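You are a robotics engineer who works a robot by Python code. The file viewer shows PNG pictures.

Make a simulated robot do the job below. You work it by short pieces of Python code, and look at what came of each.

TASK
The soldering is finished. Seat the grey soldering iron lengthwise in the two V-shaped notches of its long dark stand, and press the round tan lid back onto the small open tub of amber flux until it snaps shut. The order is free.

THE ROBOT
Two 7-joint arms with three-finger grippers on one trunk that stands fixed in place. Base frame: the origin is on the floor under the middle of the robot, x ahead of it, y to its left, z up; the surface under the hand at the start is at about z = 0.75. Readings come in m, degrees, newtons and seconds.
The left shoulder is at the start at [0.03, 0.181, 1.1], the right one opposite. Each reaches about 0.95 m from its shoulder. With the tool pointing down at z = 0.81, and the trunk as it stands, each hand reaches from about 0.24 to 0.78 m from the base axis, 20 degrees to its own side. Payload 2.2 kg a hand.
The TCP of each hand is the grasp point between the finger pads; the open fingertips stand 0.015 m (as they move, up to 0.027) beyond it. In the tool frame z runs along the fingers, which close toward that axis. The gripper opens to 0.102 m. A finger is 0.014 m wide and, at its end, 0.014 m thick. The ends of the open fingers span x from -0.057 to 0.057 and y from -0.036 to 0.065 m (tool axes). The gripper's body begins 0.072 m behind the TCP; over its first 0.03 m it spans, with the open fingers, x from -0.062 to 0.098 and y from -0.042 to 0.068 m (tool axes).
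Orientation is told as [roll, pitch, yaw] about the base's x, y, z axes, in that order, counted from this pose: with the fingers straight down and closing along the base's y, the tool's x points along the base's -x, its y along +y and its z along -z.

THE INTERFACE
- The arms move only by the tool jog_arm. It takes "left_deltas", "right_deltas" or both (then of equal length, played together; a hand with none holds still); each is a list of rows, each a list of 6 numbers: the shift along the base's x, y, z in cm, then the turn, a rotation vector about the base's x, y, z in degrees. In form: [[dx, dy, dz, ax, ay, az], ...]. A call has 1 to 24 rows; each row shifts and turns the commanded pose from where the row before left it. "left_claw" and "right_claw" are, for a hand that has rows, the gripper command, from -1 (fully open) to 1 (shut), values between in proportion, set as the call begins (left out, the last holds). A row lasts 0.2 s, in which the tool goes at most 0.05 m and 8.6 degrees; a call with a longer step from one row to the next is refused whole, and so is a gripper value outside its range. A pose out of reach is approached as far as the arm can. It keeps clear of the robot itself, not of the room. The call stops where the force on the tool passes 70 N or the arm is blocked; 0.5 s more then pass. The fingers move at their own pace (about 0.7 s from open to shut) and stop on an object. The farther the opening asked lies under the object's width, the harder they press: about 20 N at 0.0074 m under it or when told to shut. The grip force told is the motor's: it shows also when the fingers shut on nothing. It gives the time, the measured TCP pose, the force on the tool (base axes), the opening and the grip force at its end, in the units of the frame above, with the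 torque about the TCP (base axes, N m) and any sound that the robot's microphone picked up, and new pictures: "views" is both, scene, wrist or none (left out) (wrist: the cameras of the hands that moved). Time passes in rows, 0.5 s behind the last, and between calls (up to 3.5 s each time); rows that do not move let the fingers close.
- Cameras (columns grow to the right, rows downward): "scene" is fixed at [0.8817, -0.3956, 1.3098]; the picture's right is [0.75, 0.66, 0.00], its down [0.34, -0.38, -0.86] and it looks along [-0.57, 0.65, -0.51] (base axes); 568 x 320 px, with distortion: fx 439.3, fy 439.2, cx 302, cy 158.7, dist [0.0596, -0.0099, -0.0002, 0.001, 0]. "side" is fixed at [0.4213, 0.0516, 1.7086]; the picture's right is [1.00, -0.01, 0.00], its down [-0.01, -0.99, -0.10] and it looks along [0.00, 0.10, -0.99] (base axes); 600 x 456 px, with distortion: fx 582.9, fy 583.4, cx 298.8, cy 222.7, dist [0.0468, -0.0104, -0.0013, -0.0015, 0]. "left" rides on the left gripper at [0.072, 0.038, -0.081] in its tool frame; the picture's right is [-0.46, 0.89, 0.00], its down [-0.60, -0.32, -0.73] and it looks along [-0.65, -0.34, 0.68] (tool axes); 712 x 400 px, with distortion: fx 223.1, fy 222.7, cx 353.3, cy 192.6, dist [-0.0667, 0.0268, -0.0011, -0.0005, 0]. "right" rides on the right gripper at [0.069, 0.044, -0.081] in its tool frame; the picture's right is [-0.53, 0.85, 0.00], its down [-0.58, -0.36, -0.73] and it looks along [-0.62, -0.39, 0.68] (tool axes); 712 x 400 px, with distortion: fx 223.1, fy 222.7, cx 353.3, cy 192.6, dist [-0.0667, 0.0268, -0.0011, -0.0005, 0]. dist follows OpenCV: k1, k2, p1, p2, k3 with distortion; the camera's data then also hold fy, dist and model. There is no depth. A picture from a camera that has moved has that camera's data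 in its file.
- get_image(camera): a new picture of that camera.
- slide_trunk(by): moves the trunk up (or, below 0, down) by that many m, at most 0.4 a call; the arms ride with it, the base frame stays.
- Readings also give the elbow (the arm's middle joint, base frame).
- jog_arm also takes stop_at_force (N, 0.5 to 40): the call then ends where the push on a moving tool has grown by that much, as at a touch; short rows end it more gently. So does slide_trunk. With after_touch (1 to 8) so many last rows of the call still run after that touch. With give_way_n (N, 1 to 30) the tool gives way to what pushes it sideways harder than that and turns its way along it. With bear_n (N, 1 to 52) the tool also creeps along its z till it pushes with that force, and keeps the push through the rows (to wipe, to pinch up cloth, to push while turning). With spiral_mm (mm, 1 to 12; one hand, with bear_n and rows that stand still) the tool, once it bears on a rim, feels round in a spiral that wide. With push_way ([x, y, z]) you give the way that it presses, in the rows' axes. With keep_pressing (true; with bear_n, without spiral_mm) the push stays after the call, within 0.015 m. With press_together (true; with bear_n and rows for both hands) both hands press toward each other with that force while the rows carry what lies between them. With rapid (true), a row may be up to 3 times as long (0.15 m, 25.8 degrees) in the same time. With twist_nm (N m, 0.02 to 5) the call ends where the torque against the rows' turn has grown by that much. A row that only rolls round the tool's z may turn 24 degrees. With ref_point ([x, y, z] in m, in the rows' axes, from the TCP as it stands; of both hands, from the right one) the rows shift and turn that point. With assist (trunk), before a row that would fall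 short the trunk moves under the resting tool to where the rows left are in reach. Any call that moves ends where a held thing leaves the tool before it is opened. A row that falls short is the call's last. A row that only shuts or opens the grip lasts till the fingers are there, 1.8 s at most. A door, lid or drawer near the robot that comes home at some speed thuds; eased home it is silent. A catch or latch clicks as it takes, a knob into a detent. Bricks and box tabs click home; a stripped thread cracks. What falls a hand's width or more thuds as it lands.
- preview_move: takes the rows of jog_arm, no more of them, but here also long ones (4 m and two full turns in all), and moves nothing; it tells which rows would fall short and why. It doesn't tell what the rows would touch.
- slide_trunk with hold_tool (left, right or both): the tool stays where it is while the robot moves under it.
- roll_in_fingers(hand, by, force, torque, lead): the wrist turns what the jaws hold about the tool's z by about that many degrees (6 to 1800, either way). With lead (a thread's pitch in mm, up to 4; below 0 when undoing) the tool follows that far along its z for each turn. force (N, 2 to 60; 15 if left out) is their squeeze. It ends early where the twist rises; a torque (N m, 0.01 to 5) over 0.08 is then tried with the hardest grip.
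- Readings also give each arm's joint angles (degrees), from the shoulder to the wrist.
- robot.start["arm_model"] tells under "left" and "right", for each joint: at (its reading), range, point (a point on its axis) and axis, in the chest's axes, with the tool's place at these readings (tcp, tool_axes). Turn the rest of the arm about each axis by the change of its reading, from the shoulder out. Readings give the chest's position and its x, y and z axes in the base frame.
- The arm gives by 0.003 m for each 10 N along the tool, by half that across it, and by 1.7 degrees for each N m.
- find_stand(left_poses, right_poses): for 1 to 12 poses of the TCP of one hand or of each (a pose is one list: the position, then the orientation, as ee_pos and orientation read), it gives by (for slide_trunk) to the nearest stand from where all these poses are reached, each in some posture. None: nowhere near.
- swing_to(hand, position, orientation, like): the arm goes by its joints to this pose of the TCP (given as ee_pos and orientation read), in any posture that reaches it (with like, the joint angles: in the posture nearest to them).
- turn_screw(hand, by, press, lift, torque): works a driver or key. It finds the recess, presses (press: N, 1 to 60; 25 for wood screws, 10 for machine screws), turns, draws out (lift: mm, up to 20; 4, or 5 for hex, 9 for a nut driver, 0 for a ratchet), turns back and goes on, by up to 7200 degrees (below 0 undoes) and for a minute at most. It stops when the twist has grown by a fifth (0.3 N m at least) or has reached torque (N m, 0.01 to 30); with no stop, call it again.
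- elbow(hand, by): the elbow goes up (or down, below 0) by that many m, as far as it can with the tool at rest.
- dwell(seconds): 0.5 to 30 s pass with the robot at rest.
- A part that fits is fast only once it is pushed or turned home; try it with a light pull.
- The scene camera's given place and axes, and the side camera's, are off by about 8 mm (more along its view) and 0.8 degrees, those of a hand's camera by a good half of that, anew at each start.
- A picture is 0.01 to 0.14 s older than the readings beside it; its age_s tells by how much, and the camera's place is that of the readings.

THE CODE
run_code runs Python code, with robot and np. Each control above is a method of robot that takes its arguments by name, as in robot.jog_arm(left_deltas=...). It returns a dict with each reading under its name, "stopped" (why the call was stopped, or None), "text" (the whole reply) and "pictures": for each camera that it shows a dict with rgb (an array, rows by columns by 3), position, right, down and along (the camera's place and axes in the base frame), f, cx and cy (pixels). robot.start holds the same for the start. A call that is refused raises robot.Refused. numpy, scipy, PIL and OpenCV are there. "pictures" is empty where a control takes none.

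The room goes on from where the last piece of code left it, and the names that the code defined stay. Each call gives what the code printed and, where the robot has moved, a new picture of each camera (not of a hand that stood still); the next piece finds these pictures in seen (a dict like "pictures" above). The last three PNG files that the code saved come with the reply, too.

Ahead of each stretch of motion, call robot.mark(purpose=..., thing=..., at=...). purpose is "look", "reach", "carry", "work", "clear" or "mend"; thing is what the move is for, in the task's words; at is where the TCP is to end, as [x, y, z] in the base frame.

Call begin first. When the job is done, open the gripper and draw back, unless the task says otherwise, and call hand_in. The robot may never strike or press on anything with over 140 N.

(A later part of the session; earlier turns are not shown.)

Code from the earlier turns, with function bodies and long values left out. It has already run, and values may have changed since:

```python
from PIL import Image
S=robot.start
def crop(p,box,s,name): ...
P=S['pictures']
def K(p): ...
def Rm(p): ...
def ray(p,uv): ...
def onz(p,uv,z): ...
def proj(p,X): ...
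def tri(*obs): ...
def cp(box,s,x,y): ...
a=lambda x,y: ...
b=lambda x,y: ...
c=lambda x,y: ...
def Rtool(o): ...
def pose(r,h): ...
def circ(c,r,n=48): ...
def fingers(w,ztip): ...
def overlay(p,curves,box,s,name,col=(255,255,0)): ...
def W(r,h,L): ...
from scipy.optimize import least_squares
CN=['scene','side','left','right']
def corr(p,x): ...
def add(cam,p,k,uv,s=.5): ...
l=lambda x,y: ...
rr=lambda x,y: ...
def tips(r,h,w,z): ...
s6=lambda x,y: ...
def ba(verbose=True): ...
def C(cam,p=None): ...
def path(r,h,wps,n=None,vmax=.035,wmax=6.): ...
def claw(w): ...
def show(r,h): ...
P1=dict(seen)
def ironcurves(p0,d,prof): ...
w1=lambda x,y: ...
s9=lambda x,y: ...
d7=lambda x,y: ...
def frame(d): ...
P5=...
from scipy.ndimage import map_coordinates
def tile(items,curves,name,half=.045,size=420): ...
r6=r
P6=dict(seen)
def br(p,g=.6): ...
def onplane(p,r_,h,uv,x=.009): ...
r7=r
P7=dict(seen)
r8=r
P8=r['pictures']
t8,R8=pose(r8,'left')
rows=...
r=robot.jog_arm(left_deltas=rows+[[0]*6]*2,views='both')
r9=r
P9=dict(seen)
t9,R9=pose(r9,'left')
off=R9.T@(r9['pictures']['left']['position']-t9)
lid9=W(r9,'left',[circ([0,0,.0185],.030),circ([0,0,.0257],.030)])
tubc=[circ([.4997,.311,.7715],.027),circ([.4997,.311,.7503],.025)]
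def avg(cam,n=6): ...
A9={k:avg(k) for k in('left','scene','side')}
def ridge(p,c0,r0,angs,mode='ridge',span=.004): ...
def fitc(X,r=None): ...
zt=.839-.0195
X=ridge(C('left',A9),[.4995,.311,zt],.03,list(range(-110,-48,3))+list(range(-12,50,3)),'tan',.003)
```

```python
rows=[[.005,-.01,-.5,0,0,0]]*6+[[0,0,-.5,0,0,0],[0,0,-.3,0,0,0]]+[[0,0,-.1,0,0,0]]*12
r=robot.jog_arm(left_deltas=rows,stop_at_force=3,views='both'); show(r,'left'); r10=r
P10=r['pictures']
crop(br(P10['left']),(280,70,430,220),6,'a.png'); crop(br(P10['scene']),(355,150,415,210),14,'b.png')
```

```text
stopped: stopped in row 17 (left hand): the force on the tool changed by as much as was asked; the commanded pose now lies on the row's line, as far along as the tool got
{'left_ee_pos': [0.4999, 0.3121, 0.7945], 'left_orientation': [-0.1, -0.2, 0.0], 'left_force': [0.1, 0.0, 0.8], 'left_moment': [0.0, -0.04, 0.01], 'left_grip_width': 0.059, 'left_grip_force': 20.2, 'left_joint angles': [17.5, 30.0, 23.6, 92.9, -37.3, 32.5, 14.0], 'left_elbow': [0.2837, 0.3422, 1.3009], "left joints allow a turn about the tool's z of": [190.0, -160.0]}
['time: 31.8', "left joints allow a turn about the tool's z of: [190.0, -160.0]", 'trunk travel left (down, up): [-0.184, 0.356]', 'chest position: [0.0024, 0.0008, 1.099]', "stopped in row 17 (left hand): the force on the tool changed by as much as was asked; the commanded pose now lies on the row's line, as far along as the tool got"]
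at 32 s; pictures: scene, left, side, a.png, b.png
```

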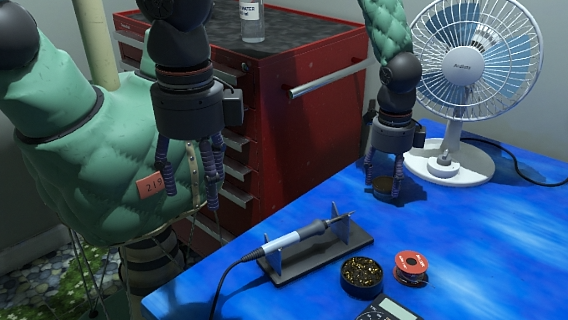

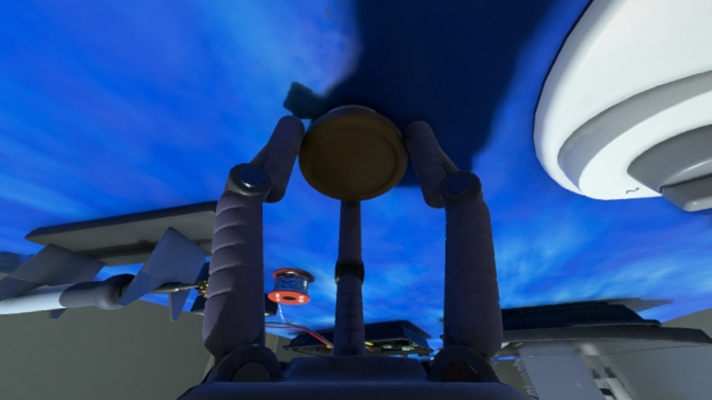

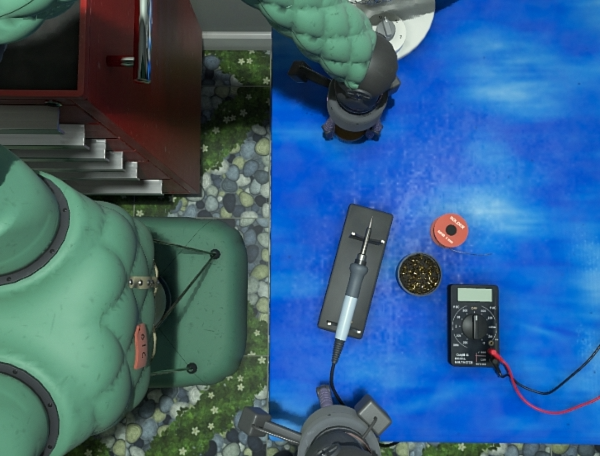

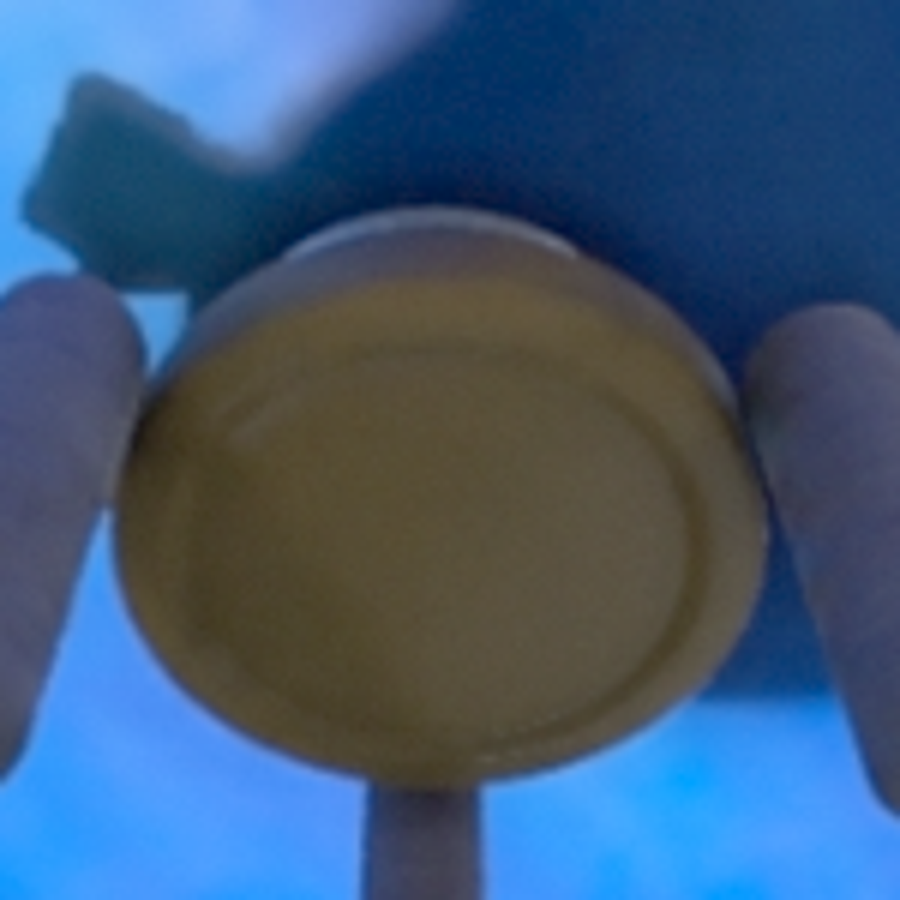

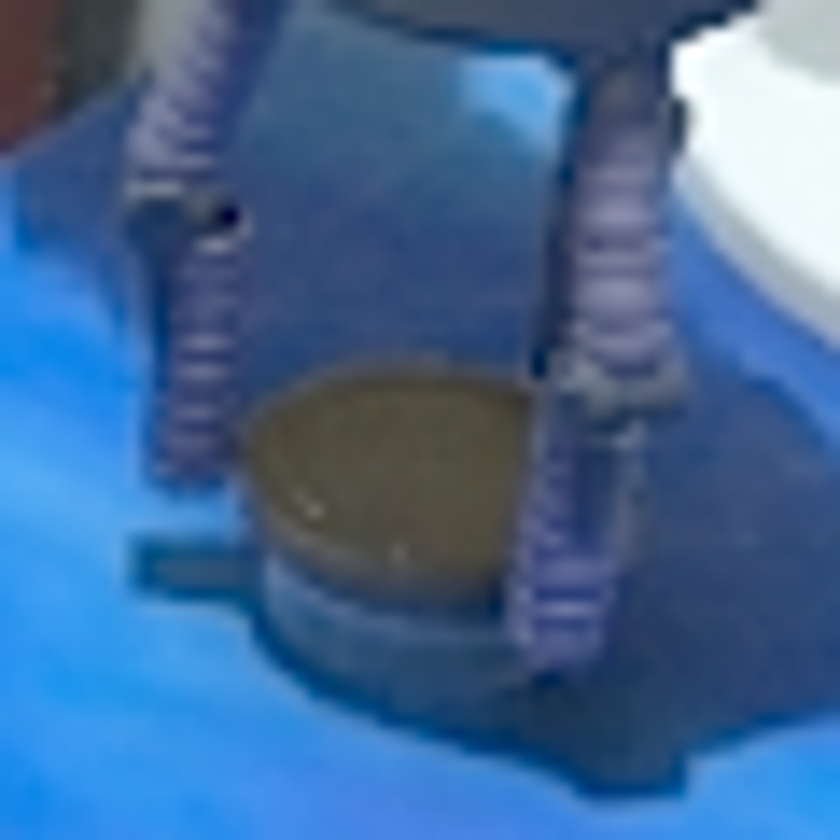

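```python
robot.mark(purpose="work",thing="round tan lid",at=[.5,.311,.792])
r=robot.jog_arm(left_deltas=[[0,0,-.125,0,0,0]]*8,stop_at_force=32,views='both'); show(r,'left'); r11=r
P11=r['pictures']
crop(br(P11['left']),(280,70,430,220),6,'a.png'); crop(br(P11['scene']),(355,150,415,210),14,'b.png')
```

```text
stopped: None
{'left_ee_pos': [0.4999, 0.3121, 0.793], 'left_orientation': [0.0, -0.1, 0.1], 'left_force': [-4.0, -0.6, 18.0], 'left_moment': [0.03, 0.15, -0.01], 'left_grip_width': 0.059, 'left_grip_force': 20.0, 'left_joint angles': [17.6, 30.6, 23.6, 92.4, -37.3, 32.6, 14.0], 'left_elbow': [0.2844, 0.3378, 1.299], "left joints allow a turn about the tool's z of": [190.0, -160.0]}
['time: 33.6', "left joints allow a turn about the tool's z of: [190.0, -160.0]", 'trunk travel left (down, up): [-0.184, 0.356]', 'chest position: [0.0019, 0.0005, 1.0991]', 'heard: snap']
at 34 s; pictures: scene, side, a.png, b.png
```

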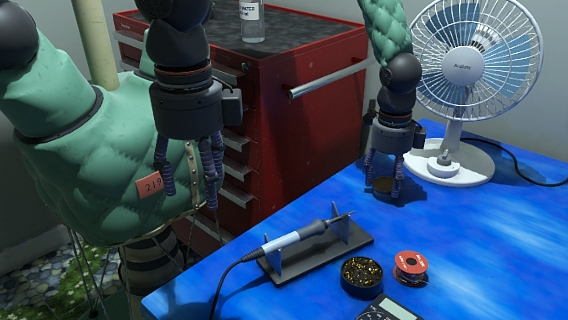

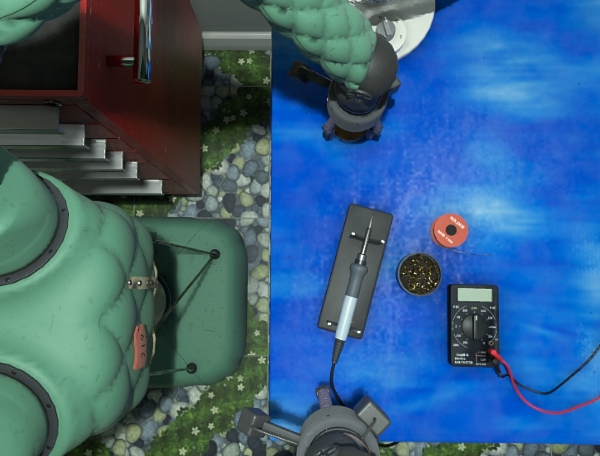

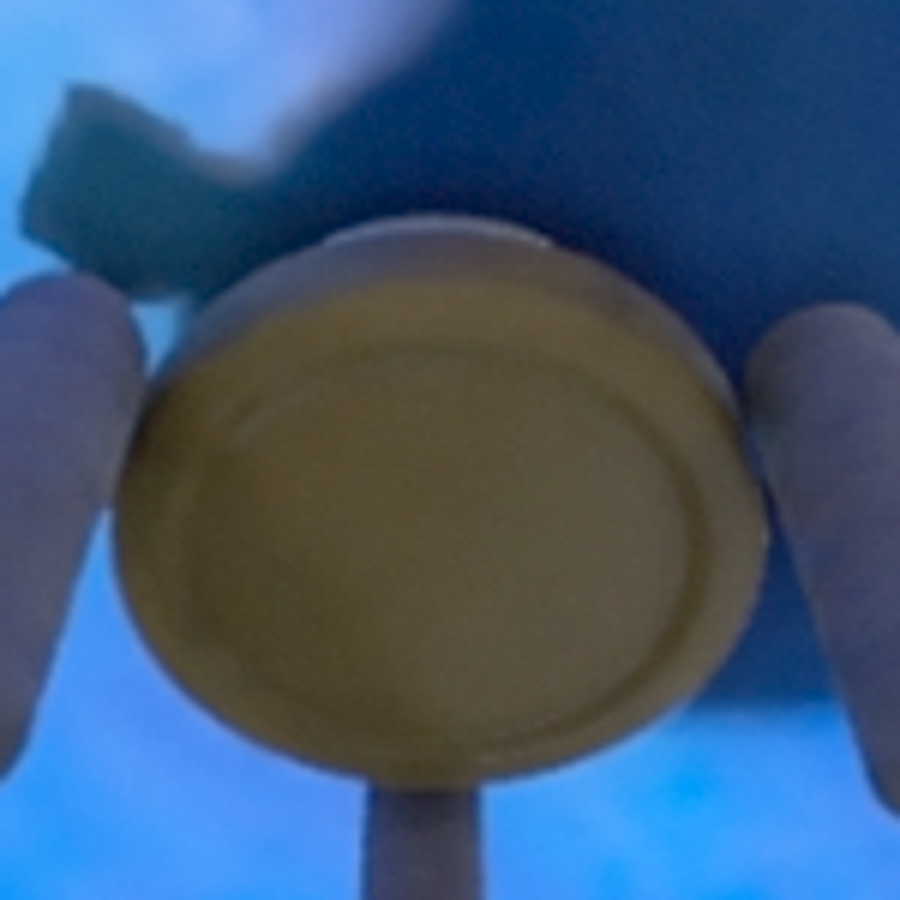

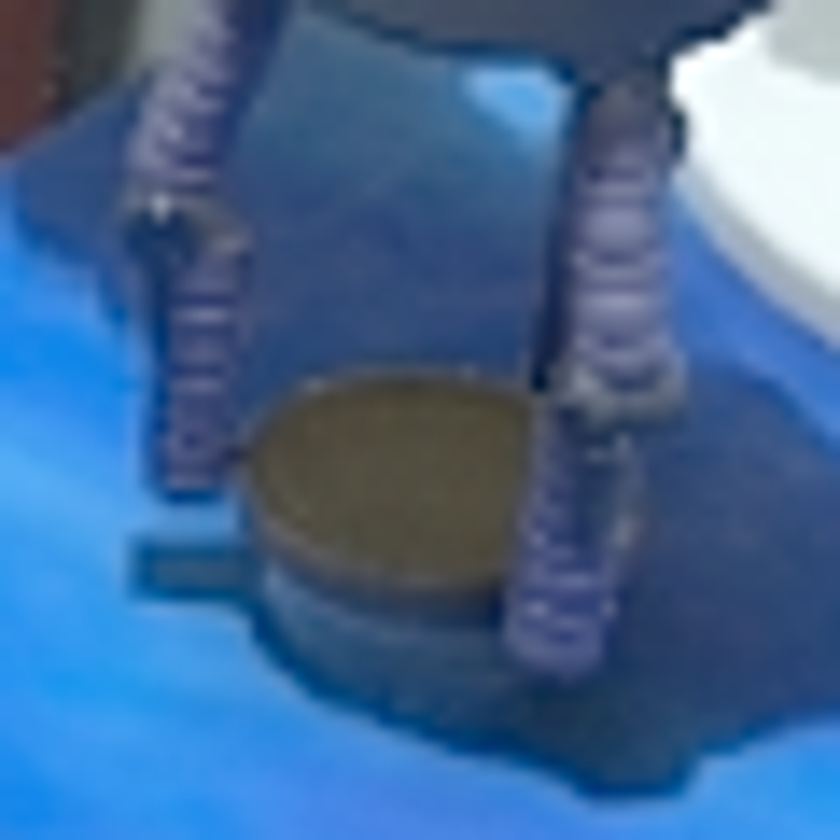

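```python
robot.mark(purpose="work",thing="round tan lid",at=[.5,.311,.799])
r=robot.jog_arm(left_deltas=[[0,0,.4,0,0,0],[0,0,.4,0,0,0]]); show(r,'left')
r=robot.jog_arm(left_deltas=[[0,0,.15,0,0,0]]*4+[[0]*6]*2,stop_at_force=4,views='both'); show(r,'left'); r12=r
P12=r['pictures']
crop(br(P12['left']),(280,70,430,220),6,'a.png'); crop(br(P12['scene']),(355,150,415,210),14,'b.png')
```

```text
stopped: None
{'left_ee_pos': [0.5001, 0.3124, 0.7931], 'left_orientation': [0.0, -0.2, 0.0], 'left_force': [-1.1, -1.2, 3.8], 'left_moment': [-0.01, 0.01, -0.03], 'left_grip_width': 0.059, 'left_grip_force': 19.6, 'left_joint angles': [17.6, 30.2, 23.7, 92.7, -37.3, 32.4, 14.0], 'left_elbow': [0.2845, 0.3389, 1.2993], "left joints allow a turn about the tool's z of": [190.0, -160.0]}
['time: 34.3', "left joints allow a turn about the tool's z of: [190.0, -160.0]", 'trunk travel left (down, up): [-0.184, 0.356]', 'chest position: [0.0033, 0.0011, 1.0979]']
stopped: None
{'left_ee_pos': [0.5007, 0.3114, 0.798], 'left_orientation': [-0.1, -0.1, 0.0], 'left_force': [-0.2, -0.1, -0.9], 'left_mean force': [0.08, -0.26, -0.6], 'left_moment': [0.01, 0.02, -0.02], 'left_grip_width': 0.059, 'left_grip_force': 19.6, 'left_joint angles': [17.4, 29.6, 23.5, 93.1, -36.9, 32.8, 13.7], 'left_elbow': [0.2811, 0.3406, 1.3029], "left joints allow a turn about the tool's z of": [190.0, -160.0]}
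['time: 35.6', "left joints allow a turn about the tool's z of: [190.0, -160.0]", 'trunk travel left (down, up): [-0.184, 0.356]', 'chest position: [0.0035, 0.0014, 1.0981]']
at 36 s; pictures: scene, left, side, a.png, b.png
```

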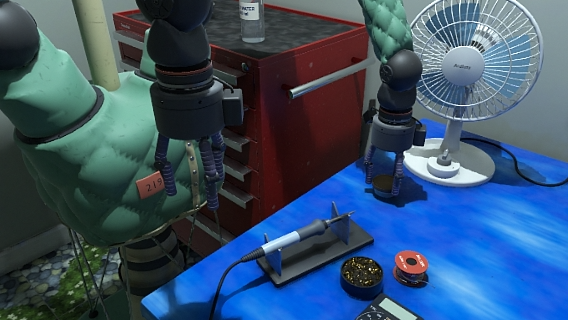

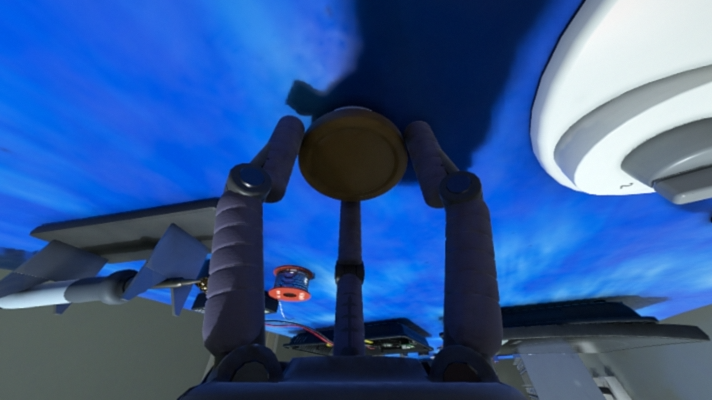

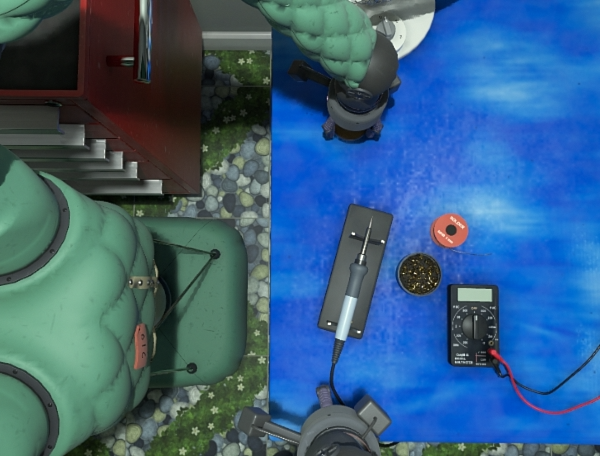

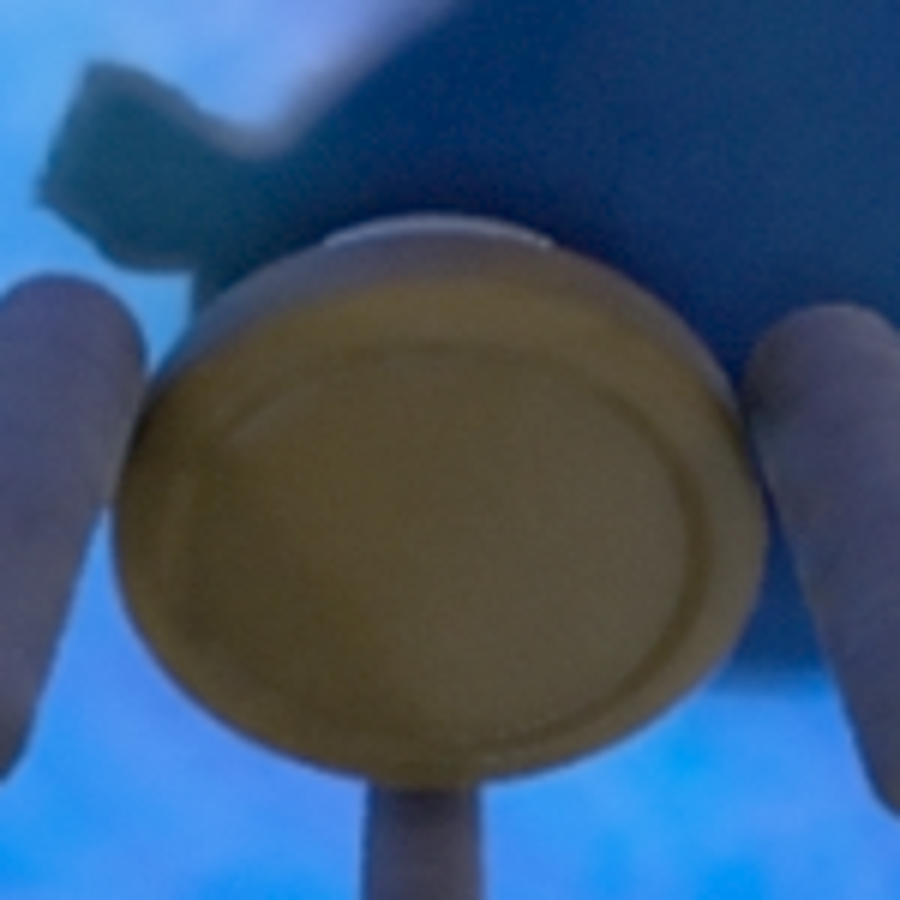

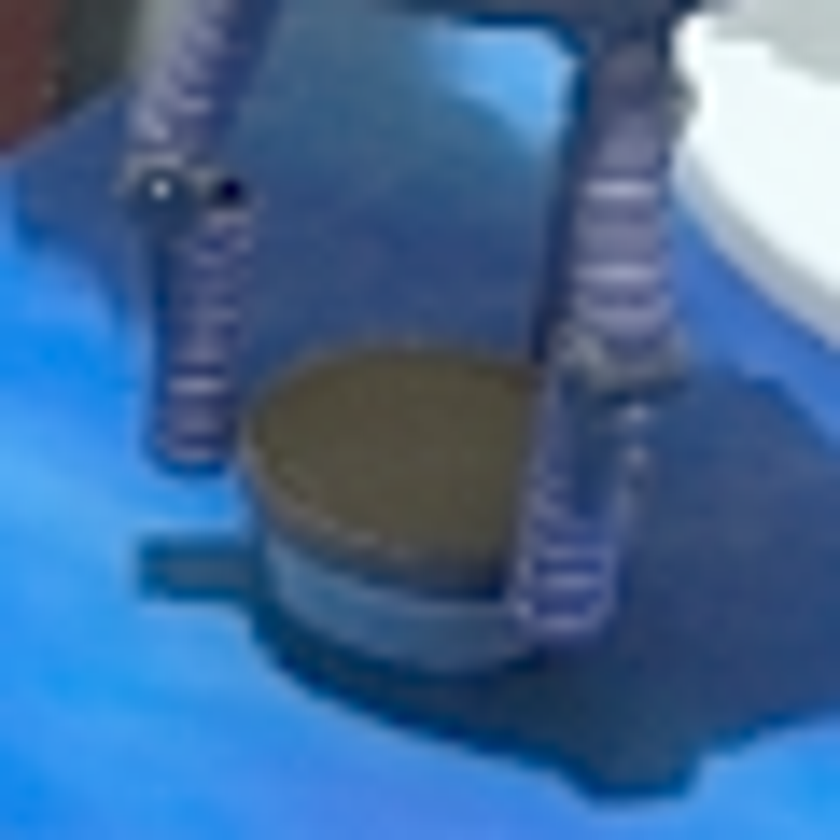

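```python
robot.mark(purpose="carry",thing="tub of amber flux with its lid",at=[.5,.311,.793])
r=robot.jog_arm(left_deltas=[[0,0,-.2,0,0,0]]*2+[[0,0,-.1,0,0,0]]*5,stop_at_force=3); show(r,'left')
assert r['left_ee_pos'][2]<.7945
robot.mark(purpose="clear",thing="round tan lid",at=[.41,.28,.97])
r=robot.jog_arm(left_deltas=[[0]*6],left_claw=claw(.09)); show(r,'left')
t,_=pose(r,'left')
r=robot.jog_arm(left_deltas=path(r,'left',[(t+[0,0,.06],[0,0,0]),([.41,.28,.97],[0,0,0])]),left_claw=-1,views='both'); show(r,'left'); r13=r
P13={k:robot.get_image(camera=k)['pictures'][k] for k in CN}
crop(P13['scene'],(230,160,490,305),5,'a.png')
Image.fromarray(np.hstack([P5['side']['rgb'][195:385,305:405],P13['side']['rgb'][195:385,305:405]])).resize((1000,950),Image.BICUBIC).save('b.png')
Image.fromarray(np.vstack([P5['right']['rgb'][0:110,380:650],P13['right']['rgb'][0:110,380:650]])).resize((1080,880),Image.BICUBIC).save('c.png')
```

```text
stopped: stopped in row 6 (left hand): the force on the tool changed by as much as was asked; the commanded pose now lies on the row's line, as far along as the tool got
{'left_ee_pos': [0.5003, 0.3107, 0.7929], 'left_orientation': [-0.1, -0.2, 0.0], 'left_force': [-0.3, 0.4, 0.2], 'left_moment': [0.02, -0.01, -0.01], 'left_grip_width': 0.059, 'left_grip_force': 19.6, 'left_joint angles': [17.5, 30.0, 23.9, 92.8, -37.4, 32.3, 14.1], 'left_elbow': [0.2844, 0.3397, 1.2998], "left joints allow a turn about the tool's z of": [190.0, -160.0]}
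['time: 37.3', "left joints allow a turn about the tool's z of: [190.0, -160.0]", 'trunk travel left (down, up): [-0.184, 0.356]', 'chest position: [0.0035, 0.0014, 1.098]', "stopped in row 6 (left hand): the force on the tool changed by as much as was asked; the commanded pose now lies on the row's line, as far along as the tool got"]
stopped: None
{'left_ee_pos': [0.5004, 0.3105, 0.7933], 'left_orientation': [-0.1, -0.1, 0.0], 'left_force': [-0.1, -0.3, -0.8], 'left_mean force': [-0.18, 0.16, -0.22], 'left_moment': [-0.01, 0.02, 0.0], 'left_grip_width': 0.0876, 'left_grip_force': 0.1, 'left_joint angles': [17.5, 30.0, 23.8, 92.8, -37.2, 32.4, 14.0], 'left_elbow': [0.2844, 0.3397, 1.2998], "left joints allow a turn about the tool's z of": [190.0, -160.0]}
['time: 38.1', "left joints allow a turn about the tool's z of: [190.0, -160.0]", 'trunk travel left (down, up): [-0.184, 0.356]', 'chest position: [0.0035, 0.0014, 1.0981]']
stopped: None
{'left_ee_pos': [0.4096, 0.2821, 0.9693], 'left_orientation': [-0.1, -0.1, 0.0], 'left_force': [0.5, 0.0, -0.5], 'left_moment': [0.03, 0.0, 0.0], 'left_grip_width': 0.0995, 'left_grip_force': 0.1, 'left_joint angles': [8.9, 1.8, 19.9, 113.5, -28.5, 44.9, 11.4], 'left_elbow': [0.1367, 0.3195, 1.4186], "left joints allow a turn about the tool's z of": [180.0, -160.0]}
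['time: 40.6', "left joints allow a turn about the tool's z of: [180.0, -160.0]", 'trunk travel left (down, up): [-0.184, 0.356]', 'chest position: [0.0028, 0.0012, 1.0981]']
at 41 s; pictures: scene, left, side, a.png, b.png, c.png
```

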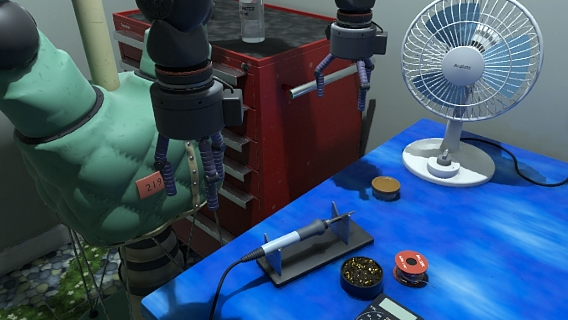

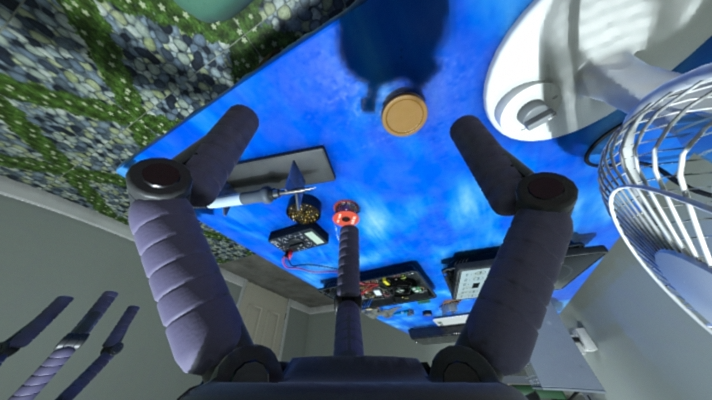

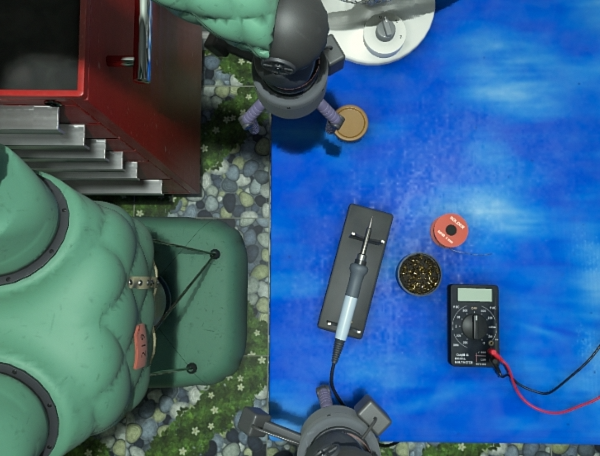

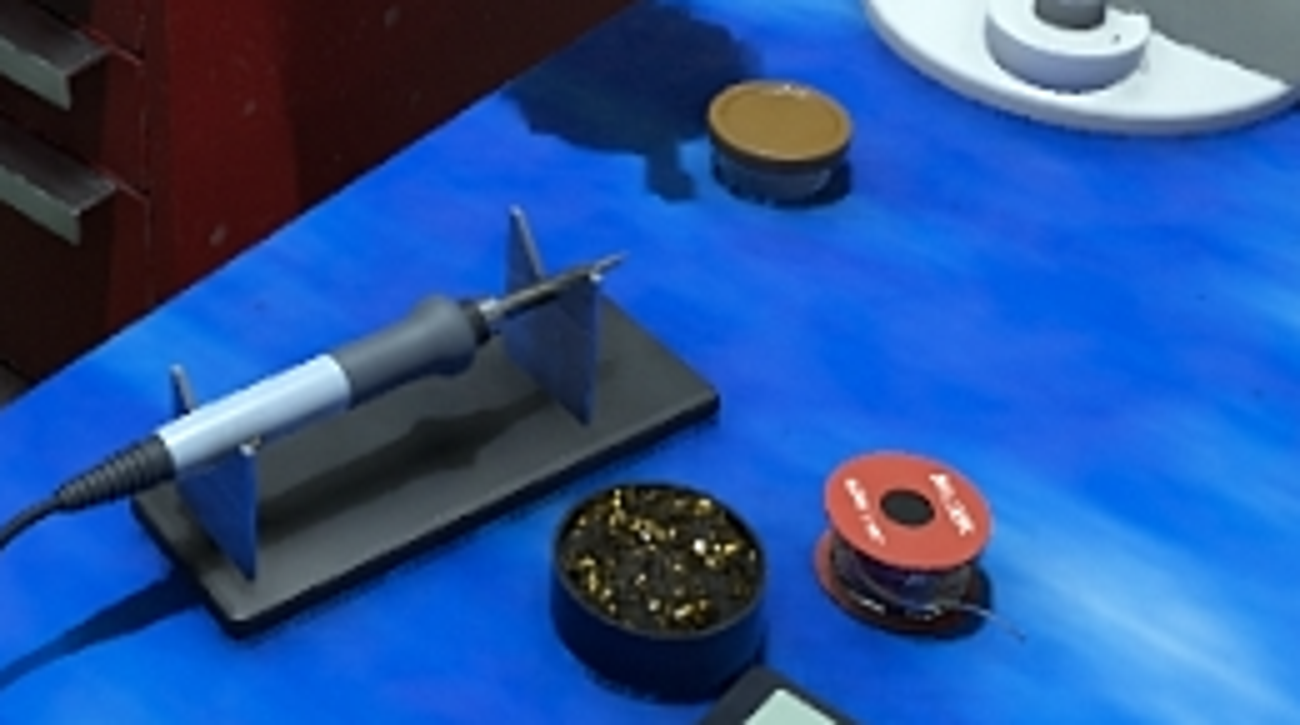

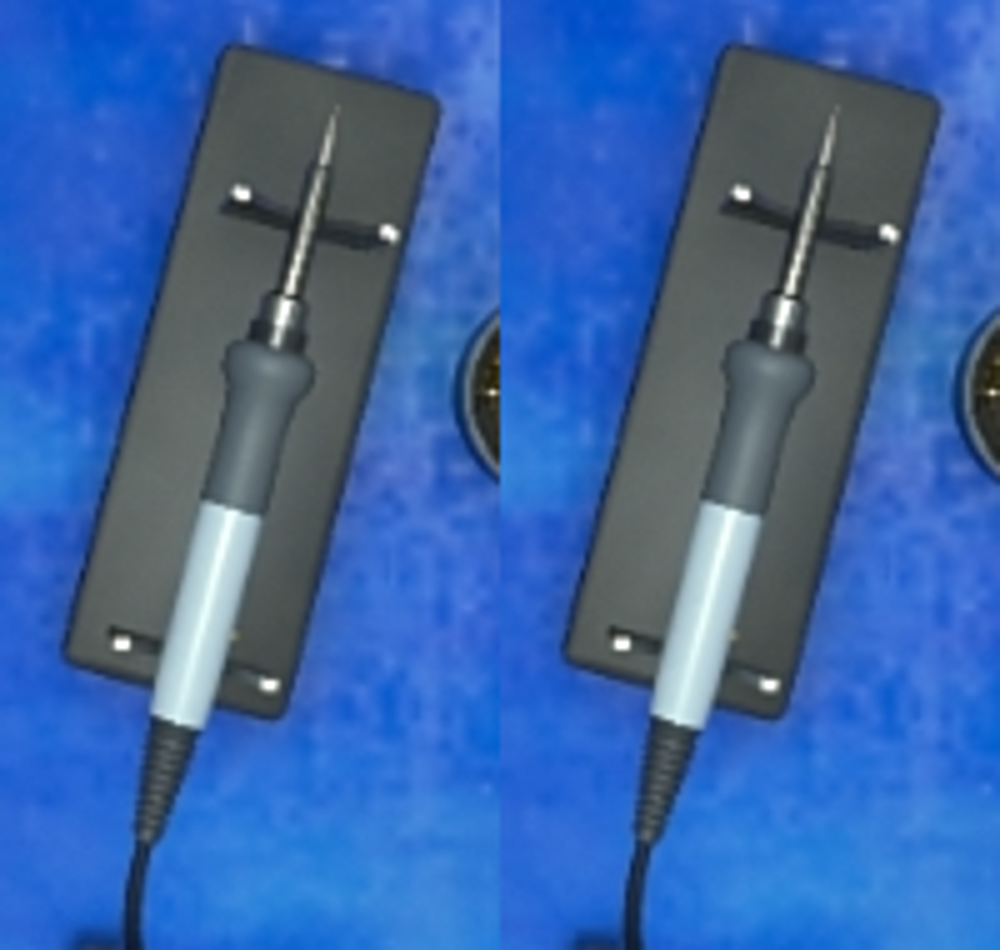

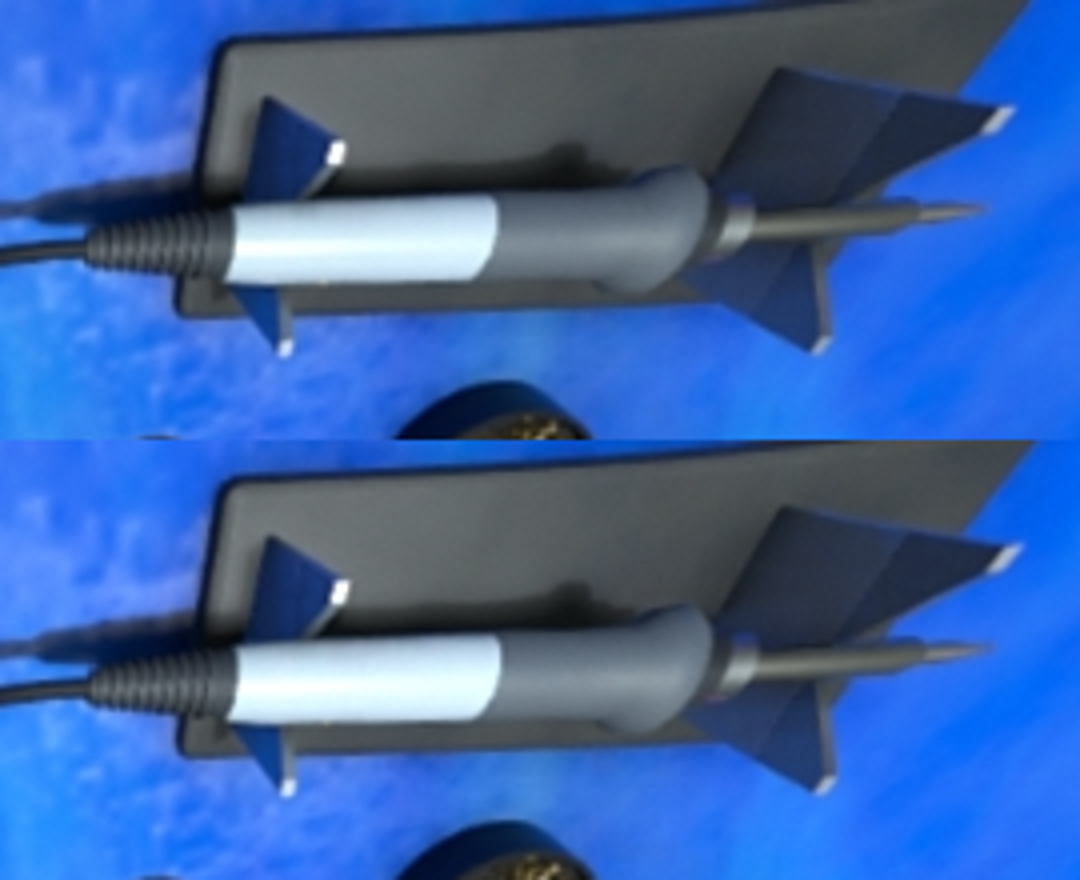

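Request:
hand_in()

```text
Handed in.
```

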